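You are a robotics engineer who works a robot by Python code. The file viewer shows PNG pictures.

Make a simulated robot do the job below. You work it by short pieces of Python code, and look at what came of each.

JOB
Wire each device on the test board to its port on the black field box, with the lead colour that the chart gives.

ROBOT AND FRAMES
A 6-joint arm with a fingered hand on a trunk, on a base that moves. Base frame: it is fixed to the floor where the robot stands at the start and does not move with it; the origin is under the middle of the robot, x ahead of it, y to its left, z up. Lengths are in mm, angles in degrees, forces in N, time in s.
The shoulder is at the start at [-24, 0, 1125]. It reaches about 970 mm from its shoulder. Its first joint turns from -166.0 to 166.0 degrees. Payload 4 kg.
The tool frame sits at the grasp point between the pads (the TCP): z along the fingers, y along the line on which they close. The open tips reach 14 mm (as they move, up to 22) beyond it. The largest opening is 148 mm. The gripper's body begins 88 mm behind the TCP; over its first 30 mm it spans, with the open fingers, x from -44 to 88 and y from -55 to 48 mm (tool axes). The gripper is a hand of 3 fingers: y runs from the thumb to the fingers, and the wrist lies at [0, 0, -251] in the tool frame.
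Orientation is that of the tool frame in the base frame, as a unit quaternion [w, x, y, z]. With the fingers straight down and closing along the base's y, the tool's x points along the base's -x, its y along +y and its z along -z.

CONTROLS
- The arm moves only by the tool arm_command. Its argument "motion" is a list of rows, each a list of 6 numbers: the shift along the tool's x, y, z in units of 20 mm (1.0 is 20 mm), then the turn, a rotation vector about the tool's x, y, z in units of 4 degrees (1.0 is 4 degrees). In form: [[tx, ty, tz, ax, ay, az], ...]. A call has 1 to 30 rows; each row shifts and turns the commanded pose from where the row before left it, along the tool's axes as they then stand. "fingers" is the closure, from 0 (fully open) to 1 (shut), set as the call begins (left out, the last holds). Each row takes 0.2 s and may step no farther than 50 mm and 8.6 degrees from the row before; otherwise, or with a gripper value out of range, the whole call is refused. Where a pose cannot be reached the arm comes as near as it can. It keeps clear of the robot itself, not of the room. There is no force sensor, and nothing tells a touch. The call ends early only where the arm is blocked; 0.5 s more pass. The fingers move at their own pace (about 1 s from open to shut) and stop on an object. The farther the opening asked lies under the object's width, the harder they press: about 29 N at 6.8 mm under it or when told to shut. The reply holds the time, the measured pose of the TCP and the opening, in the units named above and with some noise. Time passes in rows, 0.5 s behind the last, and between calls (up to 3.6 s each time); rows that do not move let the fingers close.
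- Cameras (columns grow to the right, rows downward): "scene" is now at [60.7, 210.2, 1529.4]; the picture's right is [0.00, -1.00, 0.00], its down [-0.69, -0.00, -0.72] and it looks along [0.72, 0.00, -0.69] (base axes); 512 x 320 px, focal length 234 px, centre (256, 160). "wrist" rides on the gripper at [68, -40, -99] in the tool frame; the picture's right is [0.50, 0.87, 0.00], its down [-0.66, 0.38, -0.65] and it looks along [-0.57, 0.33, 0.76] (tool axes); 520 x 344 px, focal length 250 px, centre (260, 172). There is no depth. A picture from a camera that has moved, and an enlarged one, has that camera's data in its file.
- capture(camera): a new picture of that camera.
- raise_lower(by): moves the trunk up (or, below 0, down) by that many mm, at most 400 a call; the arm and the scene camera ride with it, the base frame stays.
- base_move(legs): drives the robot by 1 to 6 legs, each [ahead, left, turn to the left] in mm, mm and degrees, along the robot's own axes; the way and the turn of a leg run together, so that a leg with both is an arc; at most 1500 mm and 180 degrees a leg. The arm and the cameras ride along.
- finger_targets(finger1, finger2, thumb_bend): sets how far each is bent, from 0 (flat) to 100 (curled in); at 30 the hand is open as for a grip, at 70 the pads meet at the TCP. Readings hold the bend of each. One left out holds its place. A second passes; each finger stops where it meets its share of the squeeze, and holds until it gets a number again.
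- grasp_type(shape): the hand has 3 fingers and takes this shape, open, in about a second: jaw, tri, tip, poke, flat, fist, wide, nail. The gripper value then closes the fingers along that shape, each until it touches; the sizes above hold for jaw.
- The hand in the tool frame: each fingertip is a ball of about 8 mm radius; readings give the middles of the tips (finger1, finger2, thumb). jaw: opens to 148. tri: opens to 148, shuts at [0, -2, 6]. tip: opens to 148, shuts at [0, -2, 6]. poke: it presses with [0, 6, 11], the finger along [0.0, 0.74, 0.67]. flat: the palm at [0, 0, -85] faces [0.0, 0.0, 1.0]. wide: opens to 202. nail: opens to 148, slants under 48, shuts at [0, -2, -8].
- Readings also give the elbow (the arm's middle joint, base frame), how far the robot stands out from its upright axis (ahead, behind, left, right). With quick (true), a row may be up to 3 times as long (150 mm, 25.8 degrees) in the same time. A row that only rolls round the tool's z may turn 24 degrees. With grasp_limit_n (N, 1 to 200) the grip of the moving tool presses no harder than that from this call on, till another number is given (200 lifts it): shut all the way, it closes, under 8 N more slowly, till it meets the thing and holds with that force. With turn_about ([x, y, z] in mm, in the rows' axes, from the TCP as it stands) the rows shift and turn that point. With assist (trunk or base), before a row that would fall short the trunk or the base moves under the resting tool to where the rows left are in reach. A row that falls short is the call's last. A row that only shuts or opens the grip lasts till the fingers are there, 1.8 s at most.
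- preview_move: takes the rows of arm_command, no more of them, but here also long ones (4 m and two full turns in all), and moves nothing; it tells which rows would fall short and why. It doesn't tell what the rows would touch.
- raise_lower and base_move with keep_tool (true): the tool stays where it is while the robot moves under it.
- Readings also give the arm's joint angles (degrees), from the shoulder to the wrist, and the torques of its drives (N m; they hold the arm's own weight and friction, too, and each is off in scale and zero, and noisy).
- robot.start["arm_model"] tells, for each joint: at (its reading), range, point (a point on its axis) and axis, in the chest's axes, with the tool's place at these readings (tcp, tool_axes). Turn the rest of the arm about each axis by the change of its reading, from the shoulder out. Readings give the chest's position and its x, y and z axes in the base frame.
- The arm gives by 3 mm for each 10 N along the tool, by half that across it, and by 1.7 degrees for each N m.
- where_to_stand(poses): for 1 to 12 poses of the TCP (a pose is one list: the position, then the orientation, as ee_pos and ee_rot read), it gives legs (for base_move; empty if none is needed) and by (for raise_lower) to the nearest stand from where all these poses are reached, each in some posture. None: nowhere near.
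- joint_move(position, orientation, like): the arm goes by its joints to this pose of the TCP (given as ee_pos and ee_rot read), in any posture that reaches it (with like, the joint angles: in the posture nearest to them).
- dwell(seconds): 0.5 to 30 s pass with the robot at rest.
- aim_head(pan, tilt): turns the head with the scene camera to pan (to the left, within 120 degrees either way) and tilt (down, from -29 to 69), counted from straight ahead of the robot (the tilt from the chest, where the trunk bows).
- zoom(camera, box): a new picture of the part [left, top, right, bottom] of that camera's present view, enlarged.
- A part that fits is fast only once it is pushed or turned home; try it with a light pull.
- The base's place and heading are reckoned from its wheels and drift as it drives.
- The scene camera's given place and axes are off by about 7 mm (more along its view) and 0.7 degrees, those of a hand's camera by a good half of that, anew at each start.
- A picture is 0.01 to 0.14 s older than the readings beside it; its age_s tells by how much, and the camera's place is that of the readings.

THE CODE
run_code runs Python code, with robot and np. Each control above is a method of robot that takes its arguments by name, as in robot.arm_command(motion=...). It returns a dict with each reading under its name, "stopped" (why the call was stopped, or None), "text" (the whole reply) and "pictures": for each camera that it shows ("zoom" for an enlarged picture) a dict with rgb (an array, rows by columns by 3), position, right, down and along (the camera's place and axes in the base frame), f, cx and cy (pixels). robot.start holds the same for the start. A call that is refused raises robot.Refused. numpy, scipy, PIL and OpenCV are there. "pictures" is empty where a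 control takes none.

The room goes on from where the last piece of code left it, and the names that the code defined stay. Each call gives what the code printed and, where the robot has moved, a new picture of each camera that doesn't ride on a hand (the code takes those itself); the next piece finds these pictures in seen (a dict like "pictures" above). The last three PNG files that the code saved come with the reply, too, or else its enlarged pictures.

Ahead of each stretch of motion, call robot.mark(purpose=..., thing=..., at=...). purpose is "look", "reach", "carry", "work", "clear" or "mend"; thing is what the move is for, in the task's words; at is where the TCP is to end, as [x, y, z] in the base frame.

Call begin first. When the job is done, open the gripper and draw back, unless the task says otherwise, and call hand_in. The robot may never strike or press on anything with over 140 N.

Request:
begin()

```text
The code runs in /workdir/runs/start0.
t: 0.0
ee_pos: [319.0, -133.4, 1368.3]
ee_rot: [0.0, 0.0, 1.0, 0.0]
width: 147.8
shape: jaw
bend: [30.0, 30.0, 30.0]
fingertips: [[71.3, 40.1, 6.3], [-71.0, 40.5, 6.1], [0.8, -82.1, 5.8]]
joint angles: [25.9, -6.5, 0.0, 75.7, 3.4, 103.9, -114.9]
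joint torques: [0.38, -8.47, -0.95, -7.69, -0.07, 0.01, 0.07]
elbow: [18.9, 2.2, 1500.1]
trunk travel left (down, up): [-275.0, 42.0]
robot x, y, heading: [-4.0, 2.3, 0.0]
stands out: [401.0, 278.0, 334.0, 260.0]
chest position: [-55.3, -0.3, 1129.4]
chest axes: [[0.9912, 0.0, -0.1322], [0.0, 1.0, 0.0], [0.1322, 0.0, 0.9912]]
head pan, tilt: [0.2, 43.6]
at 0 s; pictures: scene
```

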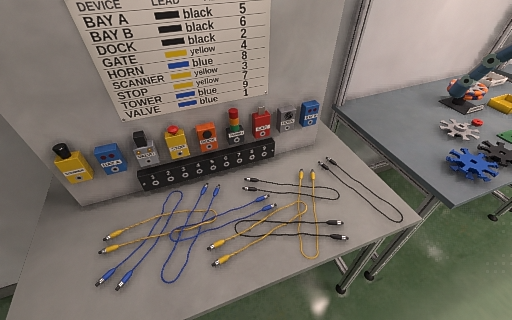

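```python
import json
print({k:(v if k not in('pictures',) else None) for k,v in robot.start.items()})
p=robot.start['pictures']['scene']
print({k:v for k,v in p.items() if k!='rgb'})
from PIL import Image
def save(p,name):
    Image.fromarray(np.asarray(p['rgb']).astype('uint8')).save(name)
z1=robot.zoom(camera='scene',box=[70,0,290,137])
z2=robot.zoom(camera='scene',box=[40,90,200,200])
z3=robot.zoom(camera='scene',box=[180,80,340,200])
print({k:v for k,v in z3['pictures']['zoom'].items() if k!='rgb'},z3['pictures']['zoom']['rgb'].shape)
```

```text
{'stopped': None, 'text': 't: 0.0\nee_pos: [319.0, -133.4, 1368.3]\nee_rot: [0.0, 0.0, 1.0, 0.0]\nwidth: 147.8\nshape: jaw\nbend: [30.0, 30.0, 30.0]\nfingertips: [[71.3, 40.1, 6.3], [-71.0, 40.5, 6.1], [0.8, -82.1, 5.8]]\njoint angles: [25.9, -6.5, 0.0, 75.7, 3.4, 103.9, -114.9]\njoint torques: [0.38, -8.47, -0.95, -7.69, -0.07, 0.01, 0.07]\nelbow: [18.9, 2.2, 1500.1]\ntrunk travel left (down, up): [-275.0, 42.0]\nrobot x, y, heading: [-4.0, 2.3, 0.0]\nstands out: [401.0, 278.0, 334.0, 260.0]\nchest position: [-55.3, -0.3, 1129.4]\nchest axes: [[0.9912, 0.0, -0.1322], [0.0, 1.0, 0.0], [0.1322, 0.0, 0.9912]]\nhead pan, tilt: [0.2, 43.6]', 't': 0.0, 'ee_pos': [319.0, -133.4, 1368.3], 'ee_rot': [0.0, 0.0, 1.0, 0.0], 'width': 147.8, 'shape': 'jaw', 'bend': [30.0, 30.0, 30.0], 'fingertips': [[71.3, 40.1, 6.3], [-71.0, 40.5, 6.1], [0.8, -82.1, 5.8]], 'joint angles': [25.9, -6.5, 0.0, 75.7, 3.4, 103.9, -114.9], 'joint torques': [0.38, -8.47, -0.95, -7.69, -0.07, 0.01, 0.07], 'elbow': [18.9, 2.2, 1500.1], 'trunk travel left (down, up)': [-275.0, 42.0], 'robot x, y, heading': [-4.0, 2.3, 0.0], 'stands out': [401.0, 278.0, 334.0, 260.0], 'chest position': [-55.3, -0.3, 1129.4], 'chest axes': [[0.9912, 0.0, -0.1322], [0.0, 1.0, 0.0],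 [0.1322, 0.0, 0.9912]], 'head pan, tilt': [0.2, 43.6], 'pictures': None, 'arm_model': {'at': [25.93, -6.45, 0.0, 75.71, 3.42, 103.85, -114.92], 'range': [[-164.0, 164.0], [-84.0, 118.0], [0.0, 0.0], [2.0, 147.0], [-164.0, 164.0], [-115.0, 115.0], [-172.0, 172.0]], 'point': [[30.0, 0.0, -167.5], [30.0, 0.0, 0.0], [18.7, 5.5, 111.6], [26.1, 1.9, 376.3], [107.0, -37.5, 451.0], [304.7, -133.6, 534.3], [314.0, -133.6, 464.9]], 'axis': [[0.0, 0.0, -1.0], [0.4373, 0.8993, 0.0], [0.0, 0.0, 0.0], [0.4373, 0.8993, 0.0], [0.841, -0.409, 0.3542], [0.4175, 0.9069, 0.0557], [0.1327, -0.0002, -0.9912]], 'slides': [False, False, False, False, False, False, False], 'tcp': [337.9, -133.6, 285.8], 'tool_axes': [[-0.9912, -0.0001, -0.1327], [0.0, 1.0, -0.0002], [0.1327, -0.0002, -0.9912]]}}
{'position': array([  60.7,  210.2, 1529.4]), 'right': array([ 0.0032, -1.    ,  0.    ]), 'down': array([-0.6894, -0.0022, -0.7244]), 'along': array([ 0.7244,  0.0024, -0.6894]), 'f': 234.3, 'cx': 256.0, 'cy': 160.0, 'age_s': 0.019}
{'position': array([  60.7,  210.2, 1529.4]), 'right': array([ 0.0032, -1.    ,  0.    ]), 'down': array([-0.6894, -0.0022, -0.7244]), 'along': array([ 0.7244,  0.0024, -0.6894]), 'f': 624.9, 'cx': 245.3, 'cy': 213.3, 'age_s': 0.019} (320, 512, 3)
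at 0 s; pictures: 002_zoom.png, 003_zoom.png, 004_zoom.png
```

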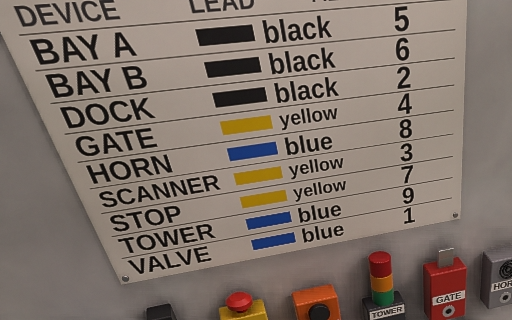

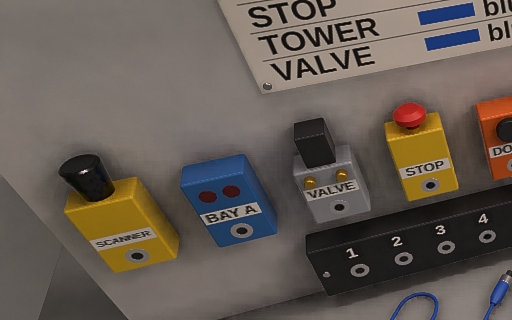

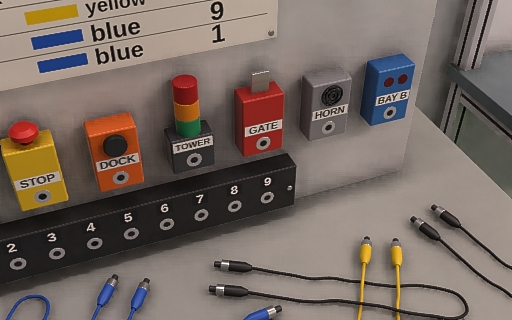

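```python
z4=robot.zoom(camera='scene',box=[80,175,280,300])
z5=robot.zoom(camera='scene',box=[200,150,410,281])
z6=robot.zoom(camera='scene',box=[90,210,170,260])
```

```text
at 0 s; pictures: 005_zoom.png, 006_zoom.png, 007_zoom.png
```

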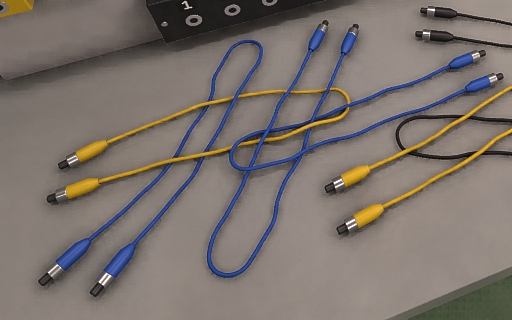

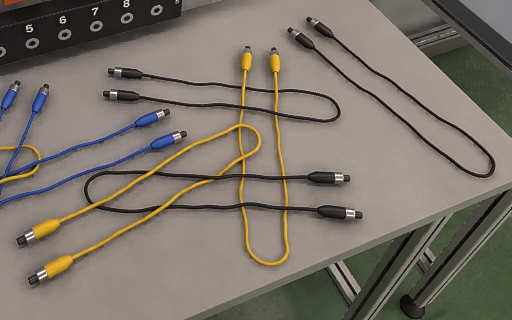

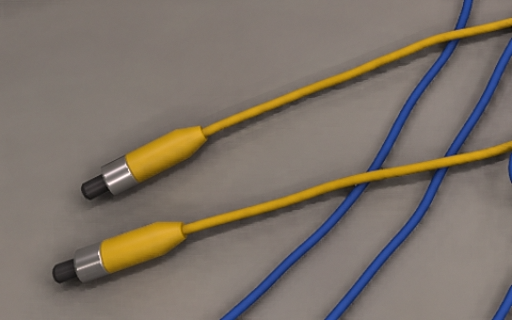

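```python
w0=robot.capture(camera='wrist')
p=w0['pictures']['wrist']
print({k:v for k,v in p.items() if k!='rgb'})
save(p,'w0.png')
s0=robot.zoom(camera='scene',box=[0,0,512,320])
print(s0['pictures']['zoom']['rgb'].shape)
import os
print(os.listdir('.'))
```

```text
{'position': array([ 251.7, -173. , 1468.5]), 'right': array([-5.006e-01,  8.656e-01,  8.000e-04]), 'down': array([0.6551, 0.3784, 0.654 ]), 'along': array([ 0.5659,  0.328 , -0.7564]), 'f': 250.1, 'cx': 260.0, 'cy': 172.0, 'age_s': 0.03}
(320, 512, 3)
['now.json', '.link', '.new', '.mark', '.shown', 'printed.txt', 'w0.png', 'pics']
at 0 s; pictures: w0.png
```

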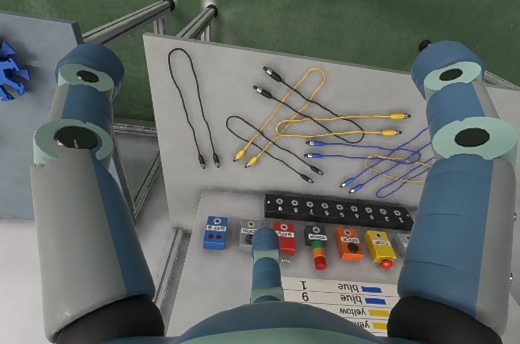

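```python
import cv2
from scipy.spatial.transform import Rotation as Rot
def ray(p,u,v):
    d=np.array(p['along'])+np.array(p['right'])*(u-p['cx'])/p['f']+np.array(p['down'])*(v-p['cy'])/p['f']
    return np.array(p['position'],float),d/np.linalg.norm(d)
def proj(p,X):
    d=np.asarray(X,float)-p['position']
    z=d@p['along']
    return np.stack([p['cx']+p['f']*(d@p['right'])/z,p['cy']+p['f']*(d@p['down'])/z],-1)
def tri(rays):
    A=np.zeros((3,3));b=np.zeros(3)
    for o,d in rays:
        M=np.eye(3)-np.outer(d,d);A+=M;b+=M@o
    X=np.linalg.solve(A,b)
    return X,[np.linalg.norm(np.cross(X-o,d)) for o,d in rays]
def onz(p,u,v,z):
    o,d=ray(p,u,v);return o+d*(z-o[2])/d[2]
def zoom(cam,box):
    return robot.zoom(camera=cam,box=[float(b) for b in box])['pictures']['zoom']
def big(p,name,s=2):
    im=Image.fromarray(np.asarray(p['rgb']).astype('uint8'));im=im.resize((im.width*s,im.height*s),Image.BICUBIC);im.save(name)
A1=zoom('wrist',[190,180,320,266]);A2=zoom('wrist',[300,180,430,266]);A3=zoom('wrist',[140,30,420,215])
big(A1,'a1.png');big(A2,'a2.png');big(A3,'a3.png')
```

```text
at 0 s; pictures: a1.png, a2.png, a3.png
```

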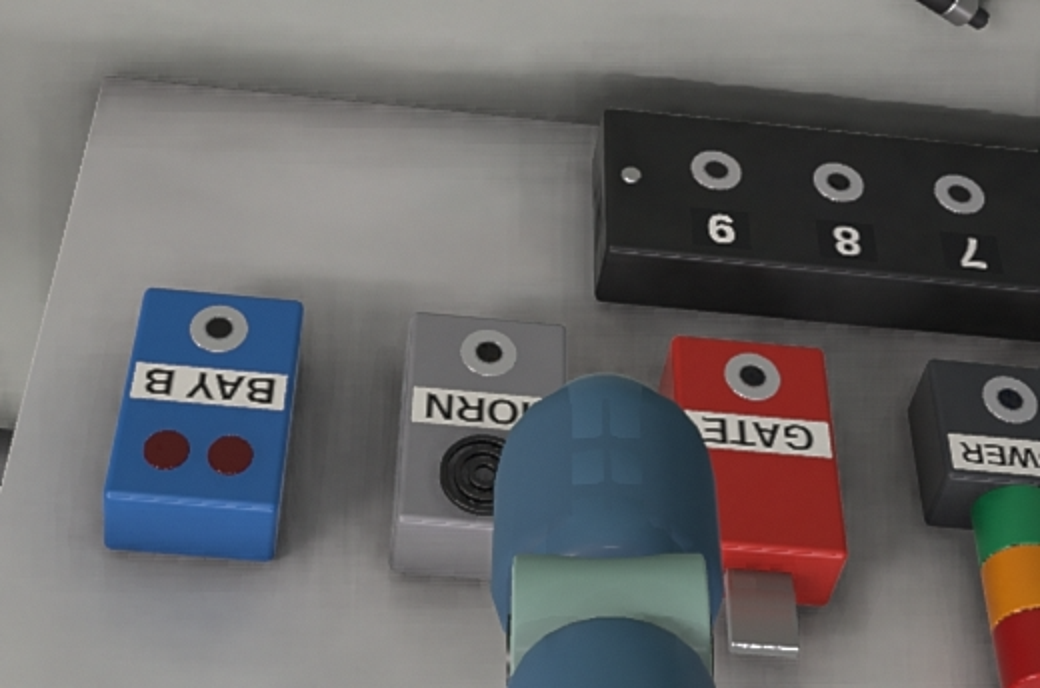

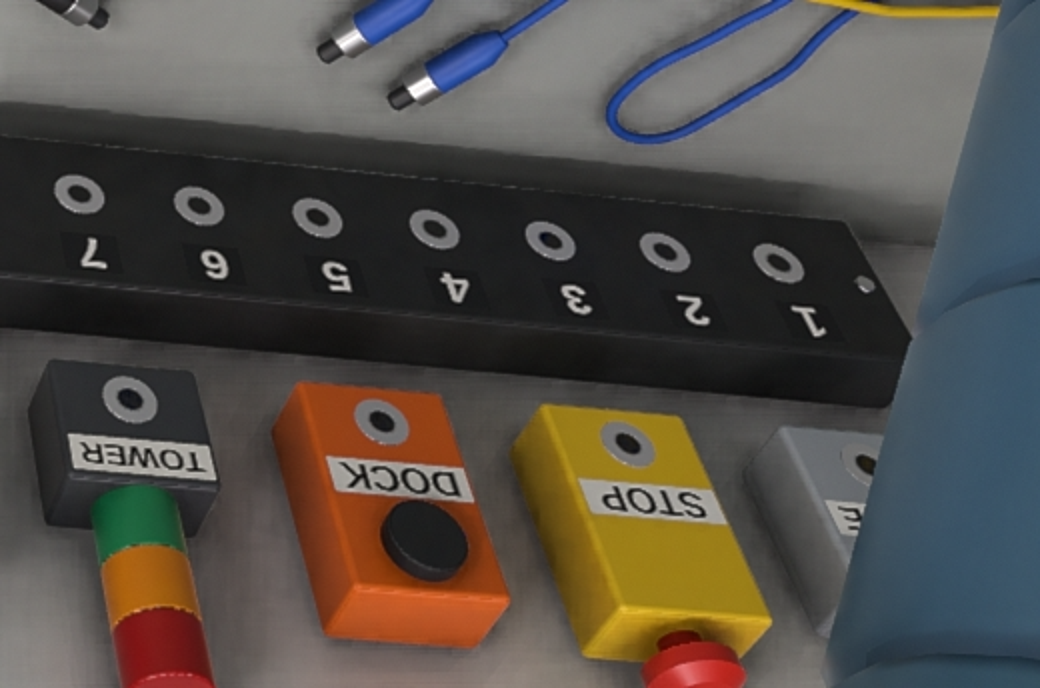

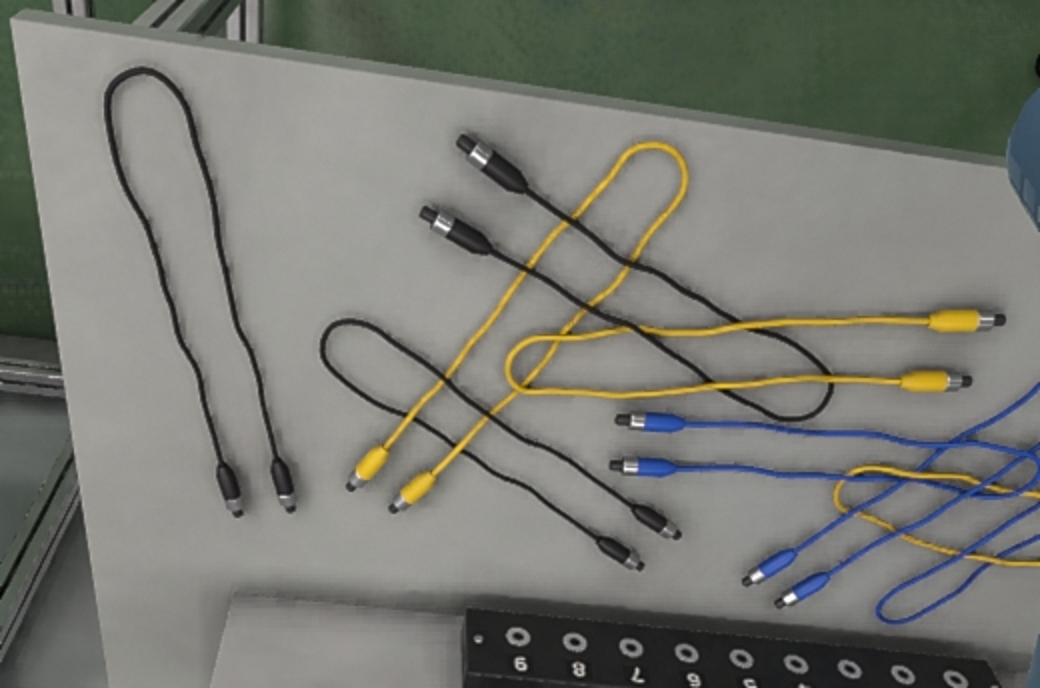

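```python
B1=zoom('scene',[220,85,340,160+0]);B2=zoom('scene',[130,115,250,190]);B3=zoom('scene',[40,125,160,200])
big(B1,'b1.png');big(B2,'b2.png');big(B3,'b3.png')
```

```text
at 0 s; pictures: b1.png, b2.png, b3.png
```

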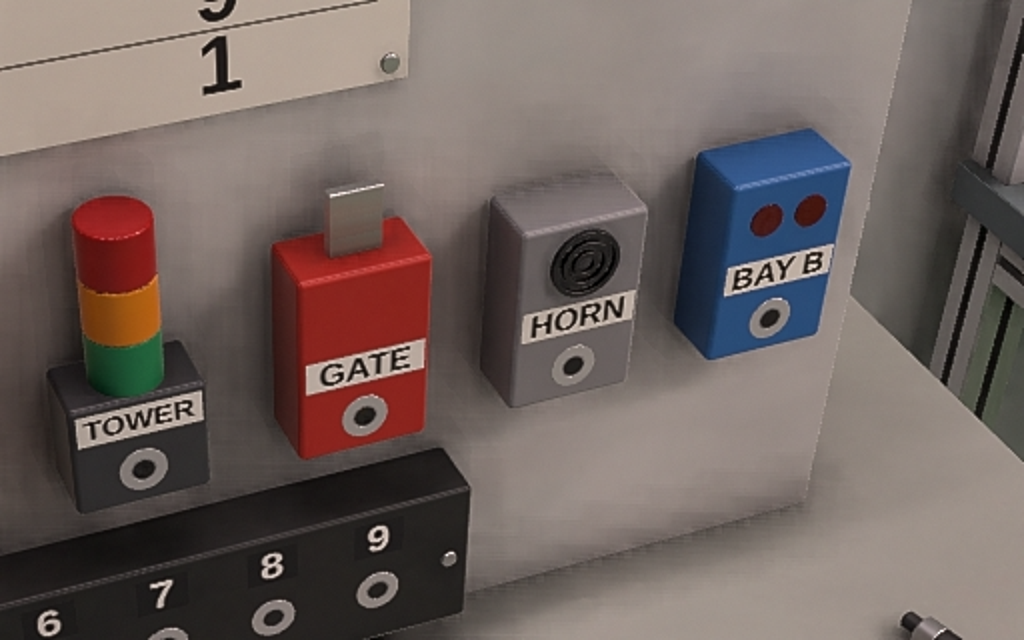

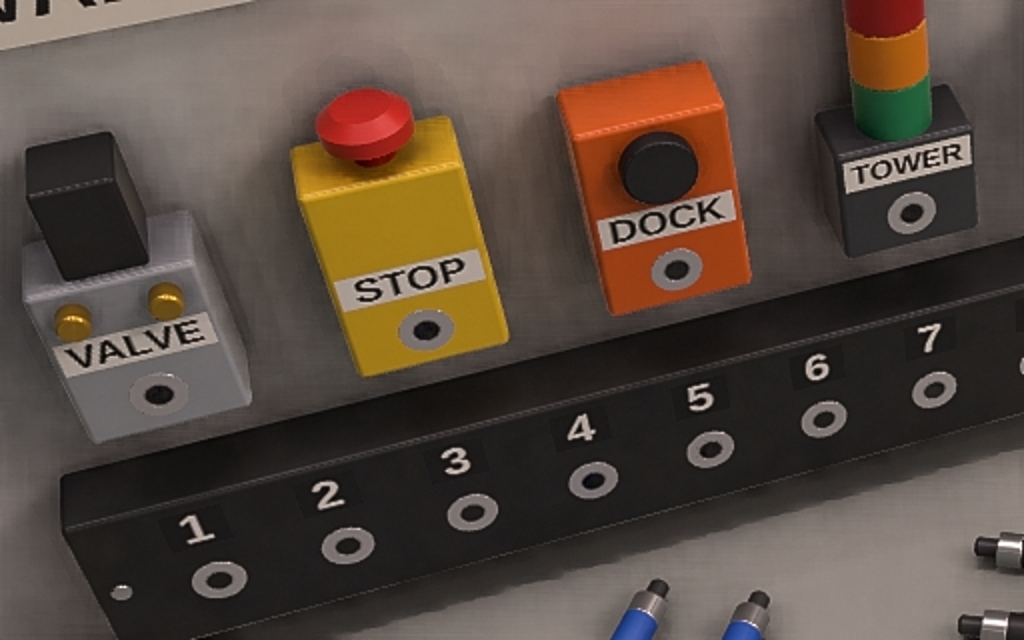

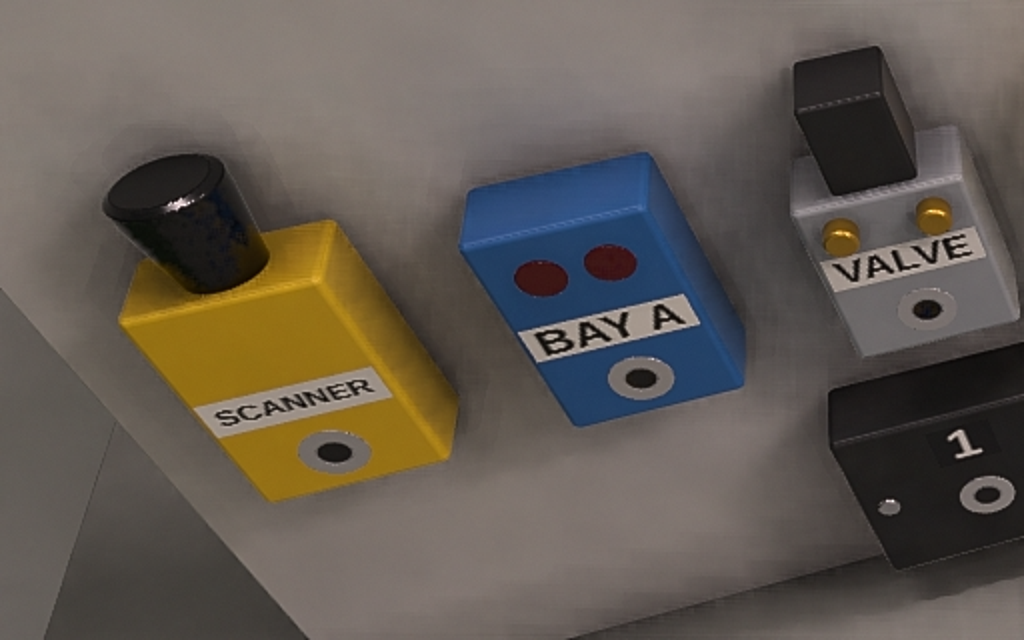

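```python
def r2(p,u,v,s=2): return ray(p,u/s,v/s)
obs={
'BAYB':[(A1,218,328),(B1,769,317)],
'HORN':[(A1,488,352),(B1,573,365)],
'GATE':[(A1,752,376),(B1,365,414)],
'TOWER':[(A2,130,399),(B1,143,468)],
'DOCK':[(A2,381,421),(B2,677,270)],
'STOP':[(A2,628,443),(B2,426,330)],
'9':[(A1,716,170),(B1,377,590)],
'8':[(A1,838,182),(B1,273,617)],
'7':[(A2,79,194),(B2,934,389)],
'6':[(A2,199,206),(B2,823,419)],
'5':[(A2,317,217),(B2,710,449)],
'4':[(A2,434,229),(B2,593,480)],
'3':[(A2,550,241),(B2,472,512)],
'2':[(A2,665,252),(B2,348,545)],
'1':[(A2,778,263),(B2,219,580)],
'boardcorner':[(A1,104,78),(B1,805,503)],
'bluetip1':[(A2,322,54),(B2,760,594)],
'bluetip2':[(A2,393,101),(B2,660,583)],
}
P0={}
for k,o in obs.items():
    X,e=tri([r2(*a) for a in o]);P0[k]=X;print(k,X.round(1),np.round(e,1))
```

```text
BAYB [ 805.2    7.4 1021.2] [1. 1.]
HORN [ 770.5   97.7 1020. ] [1.1 1.1]
GATE [ 735.2  188.3 1019.9] [0.9 0.9]
TOWER [ 699.7  279.4 1019.2] [1. 1.]
DOCK [ 663.3  369.4 1019.1] [1.2 1.2]
STOP [ 626.3  459.5 1020. ] [1. 1.]
9 [736.9 181.  919.6] [1.6 1.6]
8 [718.6 228.  919.3] [1.4 1.4]
7 [700.  275.  919.4] [1.3 1.3]
6 [681.4 322.3 919.1] [1.3 1.3]
5 [662.5 368.9 919.3] [1.1 1.1]
4 [643.6 415.6 919.7] [1.1 1.1]
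3 [624.6 462.4 920.3] [1.2 1.2]
2 [605.1 508.4 921.2] [1. 1.]
1 [586.3 555.  921.2] [1.1 1.1]
boardcorner [855.5 -42.2 874.5] [2.7 2.7]
bluetip1 [619.1 347.2 873.9] [0.4 0.4]
bluetip2 [624.1 390.6 875.3] [0.5 0.5]
at 0 s; pictures: none, as the robot has not moved
```

```python
pp=np.array([P0[str(i)] for i in range(1,10)])
c=pp.mean(0);u_,s_,vt=np.linalg.svd(pp-c);L=vt[0]*np.sign(vt[0][1]);L[2]=0;L/=np.linalg.norm(L)
N=np.array([L[1],-L[0],0]);print(c,L,N,np.degrees(np.arctan2(N[1],N[0])))
O=np.array([c[0],c[1],0])
def toB(X): X=np.asarray(X,float)-O; return np.stack([X@N,X@L,X[...,2]],-1)
def frB(b): b=np.asarray(b,float); return O+b[...,0:1]*N+b[...,1:2]*L+b[...,2:3]*np.array([0,0,1.])
for k in P0: print(k,toB(P0[k]).round(1))
S0=robot.start['pictures']['scene']
for nm,uv in dict(fr=(426,224),f1=(250,299),l=(48,192),l2=(8,319)).items(): print(nm,toB(onz(S0,*uv,867)).round())
print('robot',toB([-4,2,0]))
def ortho(pics,z,a=(-560,60),b=(-620,620),res=1.0):
    aa=np.arange(a[1],a[0],-res);bb=np.arange(b[1],b[0],-res)
    G=np.stack(np.meshgrid(aa,bb,indexing='ij'),-1);G=np.concatenate([G,np.full(G.shape[:2]+(1,),z)],-1)
    X=frB(G);out=np.zeros(G.shape[:2]+(3,),np.uint8);best=np.full(G.shape[:2],-1.)
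    for p in pics:
        uv=proj(p,X).astype(np.float32);h,w=p['rgb'].shape[:2]
        m=np.minimum(np.minimum(uv[...,0],w-uv[...,0]),np.minimum(uv[...,1],h-uv[...,1]))
        im=cv2.remap(np.asarray(p['rgb']).astype(np.uint8),uv[...,0]-.5,uv[...,1]-.5,cv2.INTER_CUBIC)
        k=(m>best)&(m>0);out[k]=im[k];best[k]=m[k]
    out=np.ascontiguousarray(out)
    for v in range(int(np.ceil(a[0]/100))*100,int(a[1]),100):
        y=int((a[1]-v)/res);cv2.line(out,(0,y),(12,y),(255,0,0),1);cv2.putText(out,str(v),(14,y+4),0,.4,(255,0,0),1)
    for v in range(int(np.ceil(b[0]/100))*100,int(b[1]),100):
        x=int((b[1]-v)/res);cv2.line(out,(x,0),(x,12),(255,0,0),1);cv2.putText(out,str(v),(x-14,24),0,.4,(255,0,0),1)
    return out
def tiles(cam,x0,y0,x1,y1,w=128):
    h=w*(320/512 if cam=='scene' else 344/520);r=[]
    W,H=(512,320) if cam=='scene' else (520,344)
    for y in np.linspace(y0,y1-h,max(1,int(np.ceil((y1-y0-h)/(h*.9)))+1)):
        for x in np.linspace(x0,x1-w,max(1,int(np.ceil((x1-x0-w)/(w*.9)))+1)):
            r.append(zoom(cam,[max(x,0),max(y,0),min(x+w,W),min(y+h,H)]))
    return r
T0=tiles('scene',20,130,440,320)
Image.fromarray(ortho(T0,872)).save('map0.png')
```

```text
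[662.12119784 368.5168015  919.91544335] [-0.37406641  0.92740192  0.        ] [0.92740192 0.37406641 0.        ] 21.96662280190849
BAYB [  -2.3 -388.4 1021.2]
HORN [-7.000e-01 -2.917e+02  1.020e+03]
GATE [ 4.0000e-01 -1.9450e+02  1.0199e+03]
TOWER [   1.5  -96.7 1019.2]
DOCK [1.4000e+00 4.0000e-01 1.0191e+03]
STOP [8.00e-01 9.77e+01 1.02e+03]
9 [-8.000e-01 -2.019e+02  9.196e+02]
8 [-1.000e-01 -1.514e+02  9.193e+02]
7 [ 2.000e-01 -1.009e+02  9.194e+02]
6 [ 6.000e-01 -5.000e+01  9.191e+02]
5 [5.000e-01 2.000e-01 9.193e+02]
4 [4.000e-01 5.060e+01 9.197e+02]
3 [3.000e-01 1.011e+02 9.203e+02]
2 [-5.000e-01  1.510e+02  9.212e+02]
1 [-6.000e-01  2.013e+02  9.212e+02]
boardcorner [  25.7 -453.2  874.5]
bluetip1 [-47.8  -3.7 873.9]
bluetip2 [-27.   34.7 875.3]
fr [-446. -573.  867.]
f1 [-438.   23.  867.]
l [152. 574. 867.]
l2 [-263.  576.  867.]
robot [-754.8637015   -90.73482323    0.        ]
at 0 s; pictures: map0.png
```

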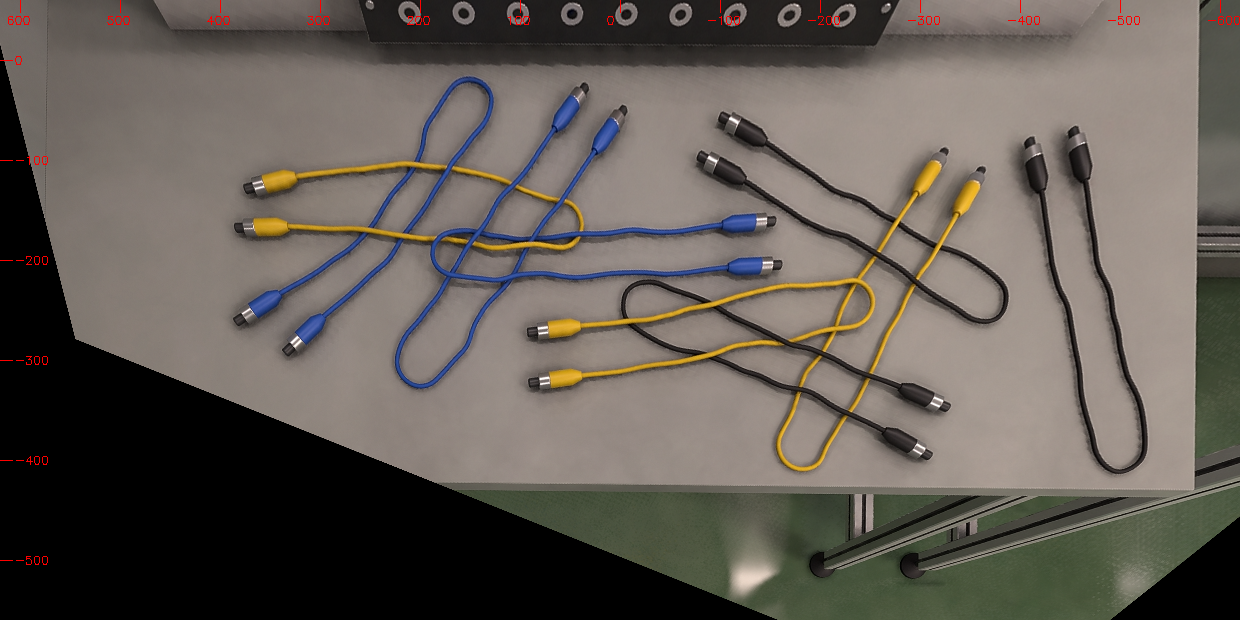

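```python
np.set_printoptions(suppress=True,precision=1,linewidth=160)
T1=tiles('scene',80,150,420,300,w=86)
Image.fromarray(ortho(T1,872,a=(-340,0),b=(-30,420),res=0.4)).save('m1.png')
Image.fromarray(ortho(T1,872,a=(-430,-40),b=(-420,110),res=0.45)).save('m2.png')
TW=tiles('wrist',150,30,440,215,w=87)
Image.fromarray(ortho(TW,872,a=(-430,0),b=(-540,300),res=0.6)).save('m3.png')
```

```text
at 0 s; pictures: m1.png, m2.png, m3.png
```

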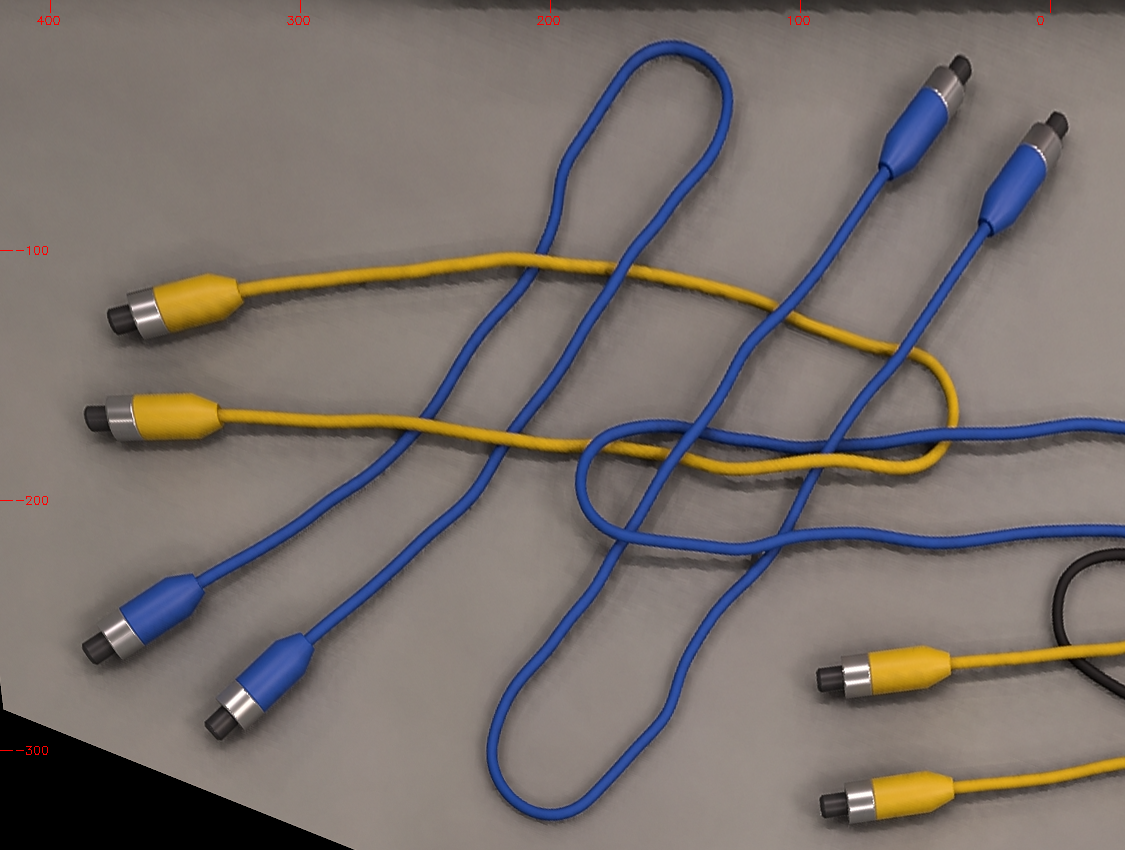

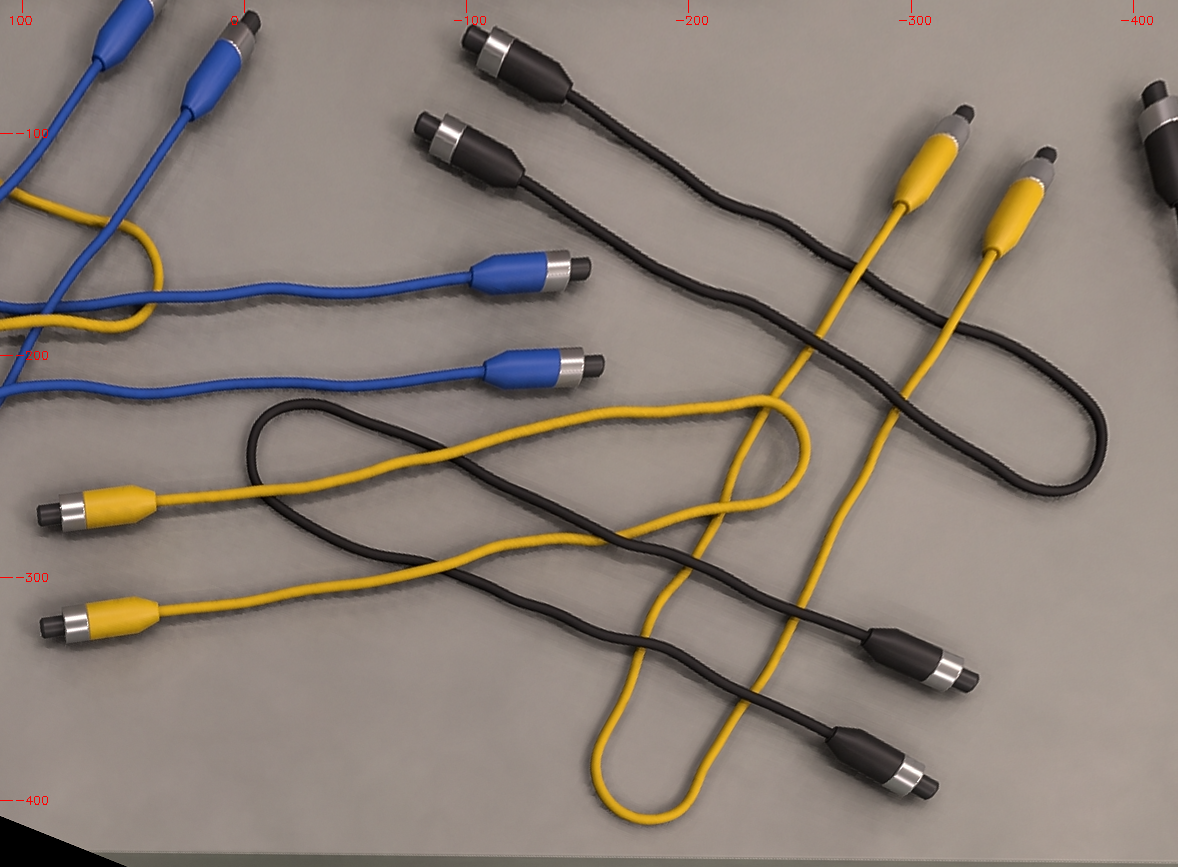

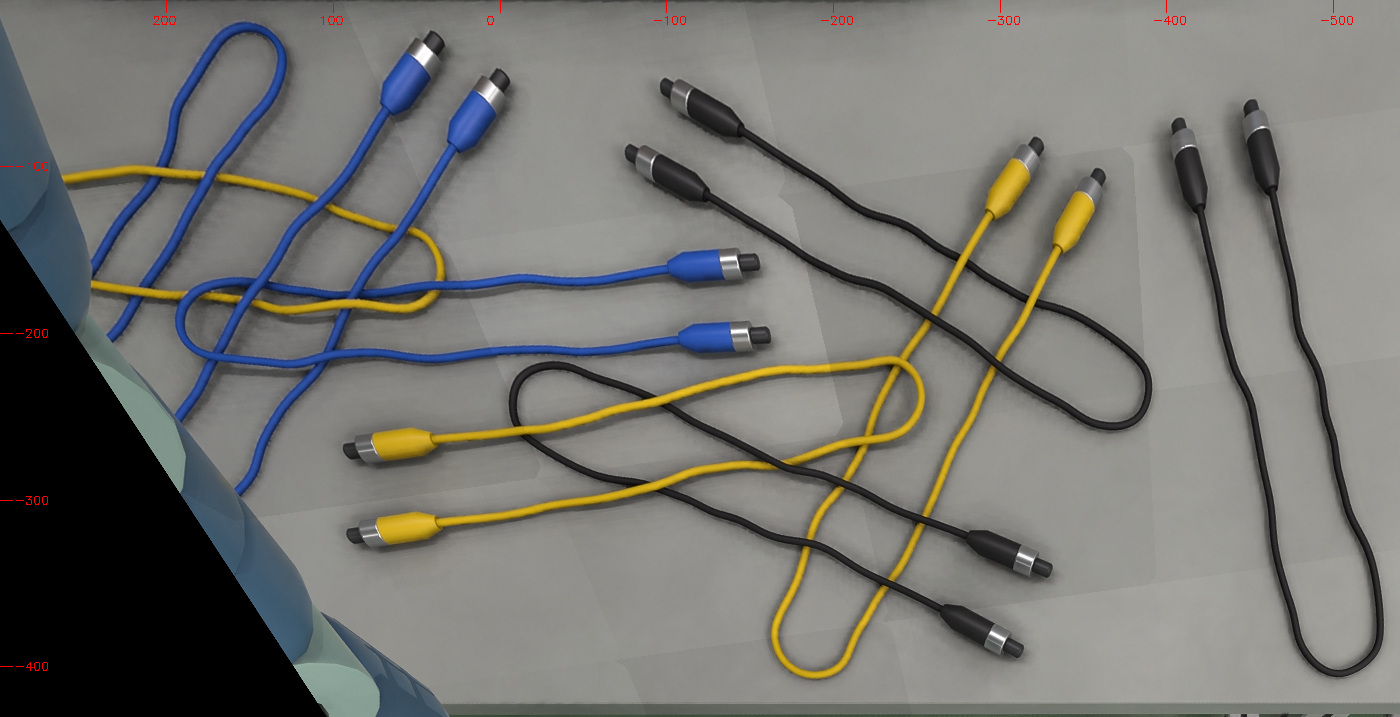

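```python
robot.mark(purpose='look',thing='hand and table edge',at=[319,-133,1368])
r=robot.aim_head(pan=-50,tilt=36)
print(r['text'])
c=robot.capture(camera='scene')['pictures']['scene']
print(proj(c,[319,-133,1368]),proj(c,[319,-133,1500]))
big(c,'c.png')
```

```text
t: 1.6
ee_pos: [319.0, -133.4, 1368.3]
ee_rot: [0.0, 0.0, 1.0, 0.0]
width: 147.8
shape: jaw
bend: [30.0, 30.0, 30.0]
fingertips: [[71.3, 40.1, 6.3], [-71.0, 40.5, 6.1], [0.8, -82.1, 5.8]]
joint angles: [25.9, -6.5, 0.0, 75.7, 3.4, 103.9, -114.9]
joint torques: [0.42, -8.41, -0.89, -7.67, -0.07, 0.03, 0.08]
elbow: [18.9, 2.2, 1500.1]
trunk travel left (down, up): [-275.0, 42.0]
robot x, y, heading: [-4.0, 2.3, 0.0]
stands out: [401.0, 278.0, 361.0, 260.0]
chest position: [-55.3, -0.3, 1129.4]
chest axes: [[0.9912, 0.0, -0.1322], [0.0, 1.0, 0.0], [0.1322, 0.0, 0.9912]]
head pan, tilt: [-50.0, 35.9]
[230.6 110.1] [224.9  25.5]
at 2 s; pictures: scene, c.png
```

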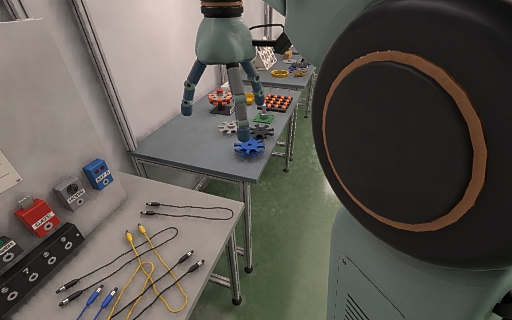

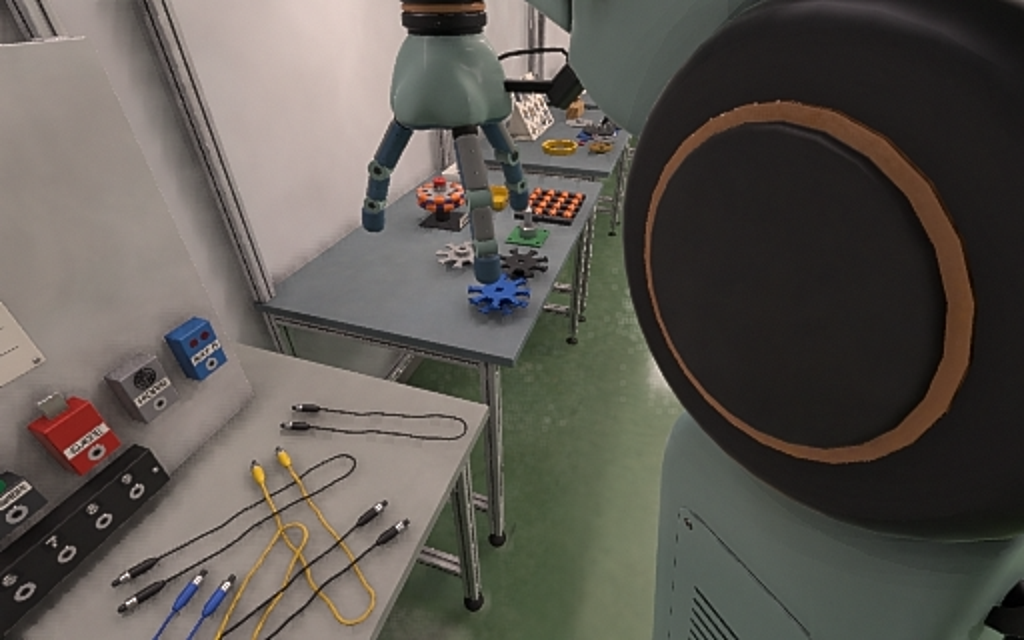

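```python
H1=zoom('scene',[130,0,360,144]);big(H1,'h1.png')
H2=zoom('scene',[170,80,280,149]);big(H2,'h2.png')
T2=tiles('scene',0,150,250,320,w=86)
print(c['position'],c['along'])
H3=zoom('wrist',[0,20,200,152]);big(H3,'h3.png')
```

```text
[  32.8  137.8 1541.6] [ 0.5 -0.6 -0.6]
at 2 s; pictures: h1.png, h2.png, h3.png
```

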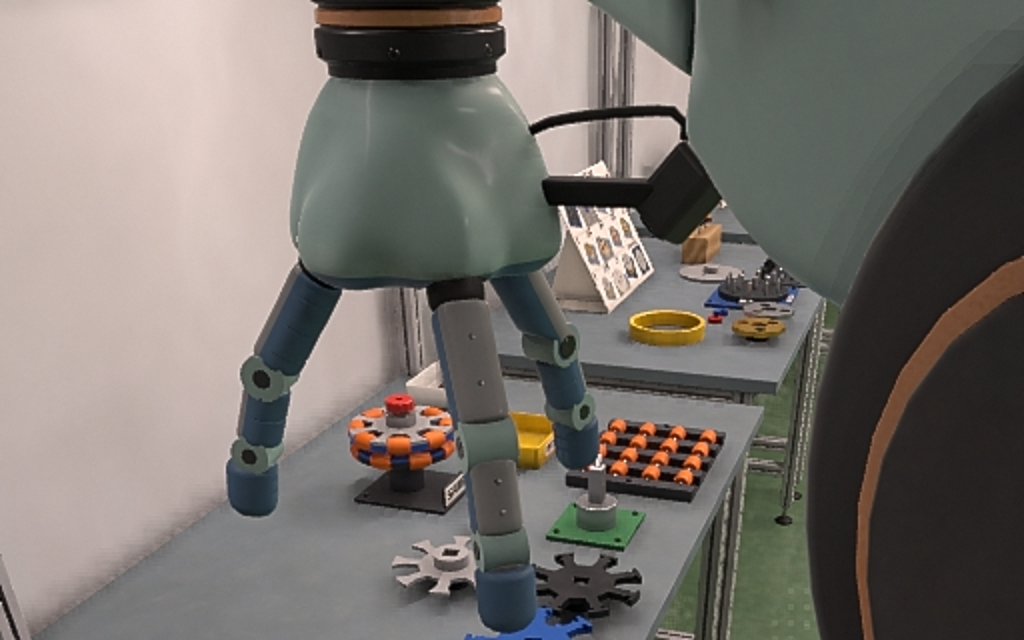

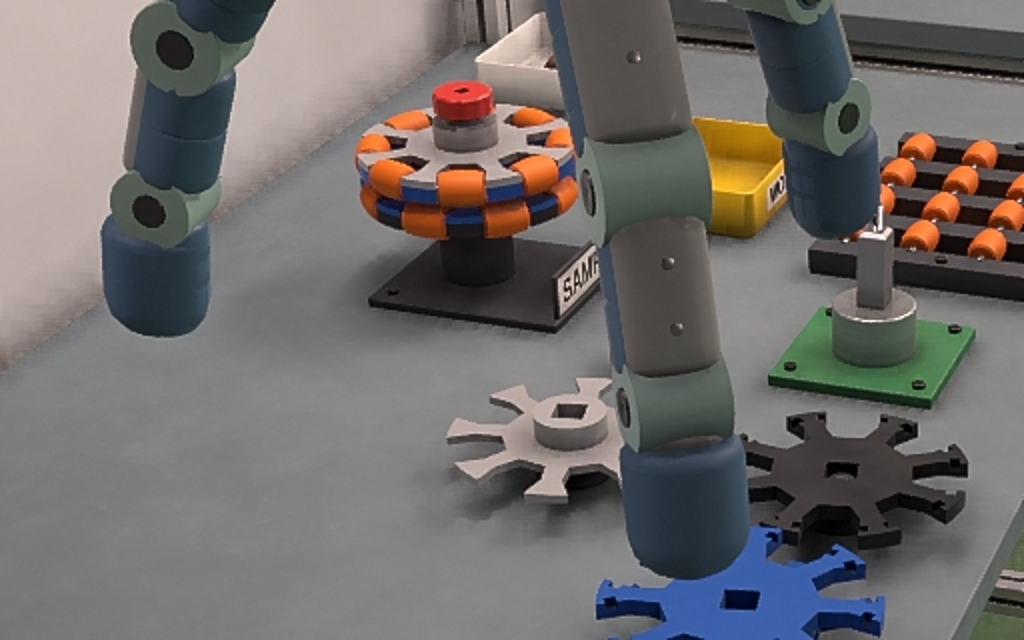

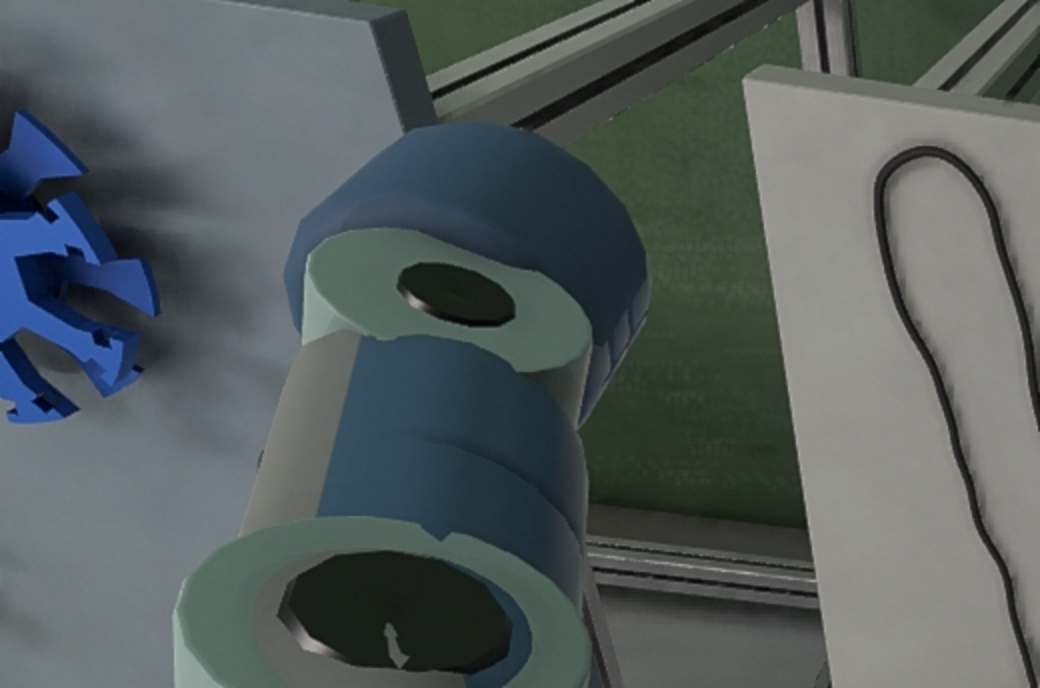

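```python
def Rq(q): return Rot.from_quat([q[1],q[2],q[3],q[0]]).as_matrix()
def qR(R):
    q=Rot.from_matrix(R).as_quat();return [float(q[3]),float(q[0]),float(q[1]),float(q[2])]
st=r
Rt=Rq(st['ee_rot']);pt=np.array(st['ee_pos'])
def draw(p,pts,rad,name,s=2):
    im=cv2.resize(np.asarray(p['rgb']).astype(np.uint8),None,fx=s,fy=s,interpolation=cv2.INTER_CUBIC)
    for X in pts:
        uv=proj(p,X)*s;z=(X-p['position'])@p['along']
        cv2.circle(im,tuple(int(round(x)) for x in uv),int(round(rad*p['f']/z*s)),(255,255,0),1);cv2.circle(im,tuple(int(round(x)) for x in uv),1,(255,0,0),-1)
    Image.fromarray(im).save(name)
tips=[pt+Rt@np.array(f) for f in st['fingertips']]
draw(H2,tips,8,'h2.png')
W=robot.capture(camera='wrist')['pictures']['wrist']
draw(W,tips,8,'h3.png')
AM=robot.start['arm_model']
JP=np.array(AM['point']);JA=np.array(AM['axis']);Q0=np.array(AM['at']);RNG=np.array(AM['range'])
T0p=np.array(AM['tcp']);T0R=np.array(AM['tool_axes']).T
print(np.array(st['chest position'])+np.array(st['chest axes']).T@T0p, (np.array(st['chest axes']).T@T0R).round(3))
for k in ['trunk travel left (down, up)']: print(st[k])
print(robot.where_to_stand(poses=[list(frB([-25,b,z]))+qR(Rot.from_euler('z',22,degrees=True).as_matrix()@Rot.from_euler('y',-20,degrees=True).as_matrix()@Rq([0,0,1,0])) for b,z in[(-390,1030),(390,1030),(0,930)]])['text'])
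```

```text
[ 317.4 -133.9 1368. ] [[-1. -0.  0.]
 [-0.  1. -0.]
 [-0. -0. -1.]]
[-275.0, 42.0]
legs: [[225.0, 225.0, 0.0]]
by: -100.0
at 2 s; pictures: scene, h2.png, h3.png
```

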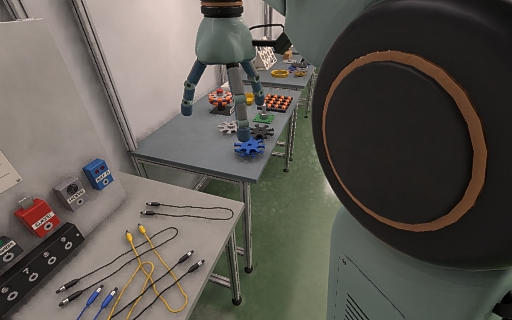

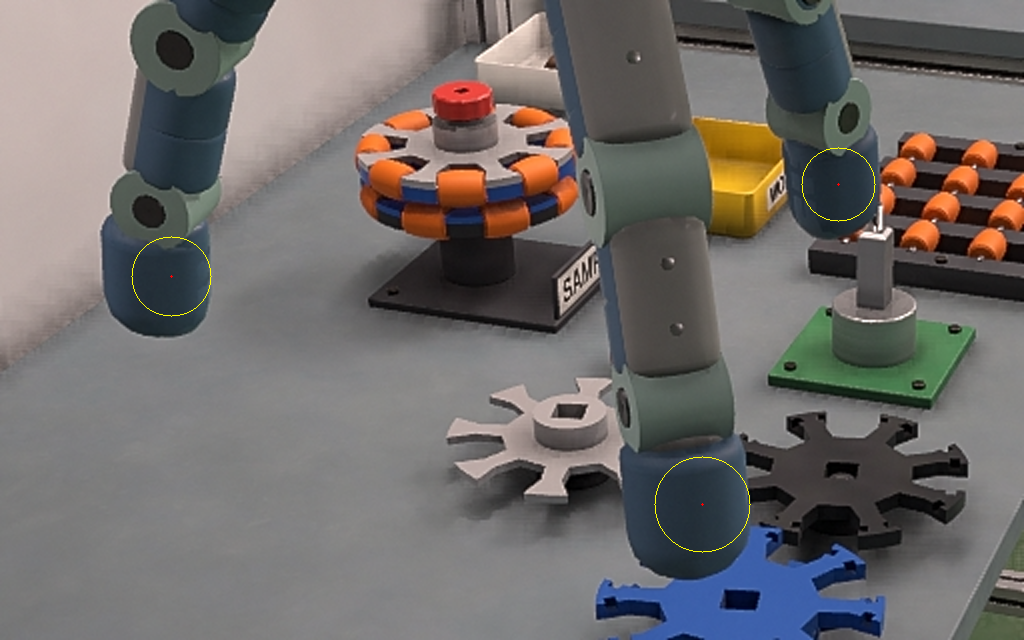

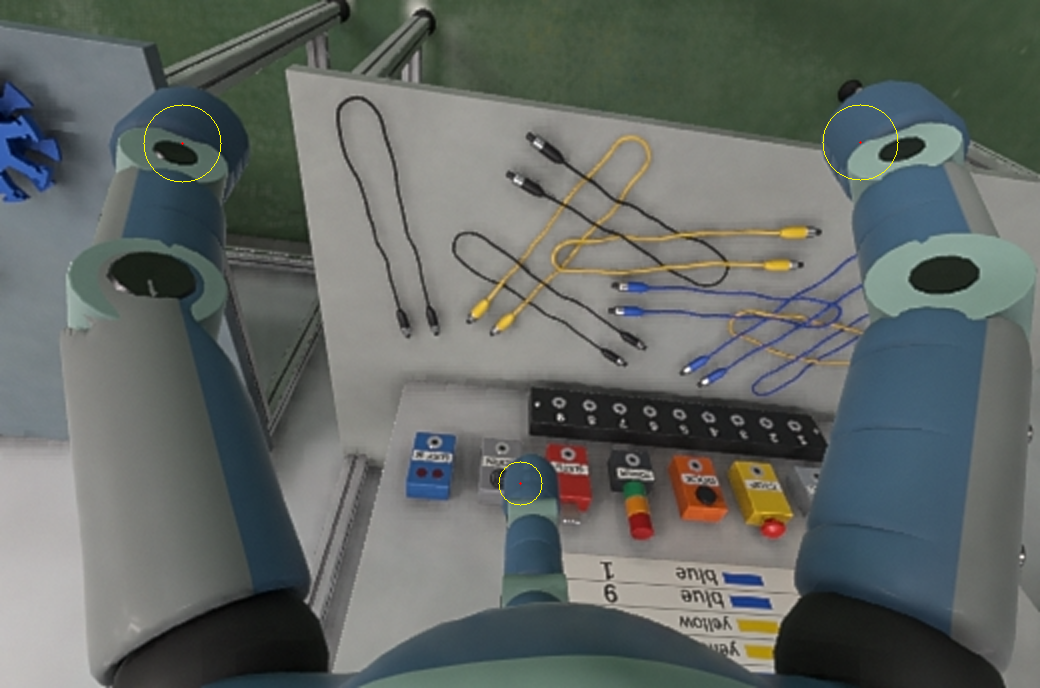

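```python
for uv in [(343,207),(332,228),(328,280),(327,319)]:
    print(uv,[onz(c,*uv,z).round() for z in (1200,1100,1000,900,300,0)])
ACT=[0,1,3,4,5,6]
def fk_ch(q):
    R=np.eye(3);t=np.zeros(3);pts=[]
    for i in range(7):
        pts.append(R@JP[i]+t)
        if i==2: continue
        Ri=Rot.from_rotvec(JA[i]/np.linalg.norm(JA[i])*np.radians(q[i]-Q0[i])).as_matrix()
        t=t+R@(JP[i]-Ri@JP[i]);R=R@Ri
    return R@T0p+t,R@T0R,pts
from scipy.optimize import least_squares
def ik(p,R,cp,cR,q0):
    pc=cR.T@(p-cp);Rc=cR.T@R
    def f(x):
        q=np.zeros(7);q[ACT]=x;a,b,_=fk_ch(q)
        return np.r_[a-pc,Rot.from_matrix(b@Rc.T).as_rotvec()*200]
    s=least_squares(f,np.array(q0)[ACT]);q=np.zeros(7);q[ACT]=s.x
    return q,np.linalg.norm(s.fun)
Rz=lambda a:Rot.from_euler('z',a,degrees=True).as_matrix()
Ry=lambda a:Rot.from_euler('y',a,degrees=True).as_matrix()
Rx=lambda a:Rot.from_euler('x',a,degrees=True).as_matrix()
RD=Rq([0,0,1,0])
cR0=np.array(st['chest axes']).T;cp0=np.array(st['chest position'])-np.array([-4,2.3,0])
for a0 in (-720,-680,-640):
  for b,z in [(0,930),(200,930),(0,1030),(200,1030),(300,1030),(390,1030)]:
    q,e=ik(np.array([-25.,b,z]),Ry(-20)@RD,cp0+[a0,0,0],cR0,[0,40,0,60,0,60,-89])
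    print(a0,b,z,q.round(),round(e,1))
```

```text
(343, 207) [array([ 106., -213., 1200.]), array([ 127., -315., 1100.]), array([ 148., -418., 1000.]), array([ 170., -521.,  900.]), array([  298., -1136.,   300.]), array([  362., -1444.,     0.])]
(332, 228) [array([ 100., -153., 1200.]), array([ 120., -237., 1100.]), array([ 140., -322., 1000.]), array([ 159., -407.,  900.]), array([ 278., -917.,  300.]), array([  337., -1172.,     0.])]
(328, 280) [array([  64.,  -63., 1200.]), array([  73., -121., 1100.]), array([  82., -180., 1000.]), array([  92., -239.,  900.]), array([ 146., -591.,  300.]), array([ 174., -767.,    0.])]
(327, 319) [array([  42.,  -16., 1200.]), array([  45.,  -60., 1100.]), array([  48., -105., 1000.]), array([  51., -150.,  900.]), array([  68., -419.,  300.]), array([  76., -554.,    0.])]
-720 0 930 [ -0.  45.   0.  70.  -0.  37. -90.] 0.0
-720 200 930 [-18.  51.   0.  59. -12.  44. -65.] 0.0
-720 0 1030 [ -0.  38.   0.  66.  -0.  48. -90.] 0.0
-720 200 1030 [-18.  45.   0.  54. -10.  55. -68.] 0.0
-720 300 1030 [-27.  57.   0.  32. -13.  67. -61.] 0.0
-720 390 1030 [-33.  67.   0.  12. -15.  73. -57.] 20.1
-680 0 930 [ -0.  39.   0.  82.  -0.  31. -90.] 0.0
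-680 200 930 [-19.  44.   0.  72. -14.  38. -61.] 0.0
-680 0 1030 [ -0.  32.   0.  78.  -0.  43. -90.] 0.0
-680 200 1030 [-20.  38.   0.  68. -12.  49. -65.] 0.0
-680 300 1030 [-28.  46.   0.  53. -15.  57. -56.] 0.0
-680 390 1030 [-35.  64.   0.  18. -16.  75. -54.] 0.0
-640 0 930 [ -0.  34.   0.  93.  -0.  26. -89.] 0.0
-640 200 930 [-21.  39.   0.  83. -18.  33. -57.] 0.0
-640 0 1030 [ -0.  26.   0.  89.  -0.  38. -90.] 0.0
-640 200 1030 [-21.  32.   0.  79. -14.  44. -61.] 0.0
-640 300 1030 [-30.  39.   0.  67. -17.  51. -52.] 0.0
-640 390 1030 [-37.  50.   0.  47. -18.  62. -48.] 0.0
at 2 s; pictures: none, as the robot has not moved
```

```python
def zat(cam,X,w=86):
    p=robot.capture(camera=cam)['pictures'][cam];u,v=proj(p,X);W,H=(512,320) if cam=='scene' else (520,344);h=w*H/W
    x0=min(max(u-w/2,0),W-w);y0=min(max(v-h/2,0),H-h)
    return zoom(cam,[x0,y0,x0+w,y0+h])
big(zat('wrist',frB([-185,110,872]),60),'x1.png')
big(zat('wrist',frB([-280,-170,872]),70),'x2.png')
big(zat('scene',frB([-250,-220,872]),86),'x3.png')
```

```text
at 2 s; pictures: x1.png, x2.png, x3.png
```

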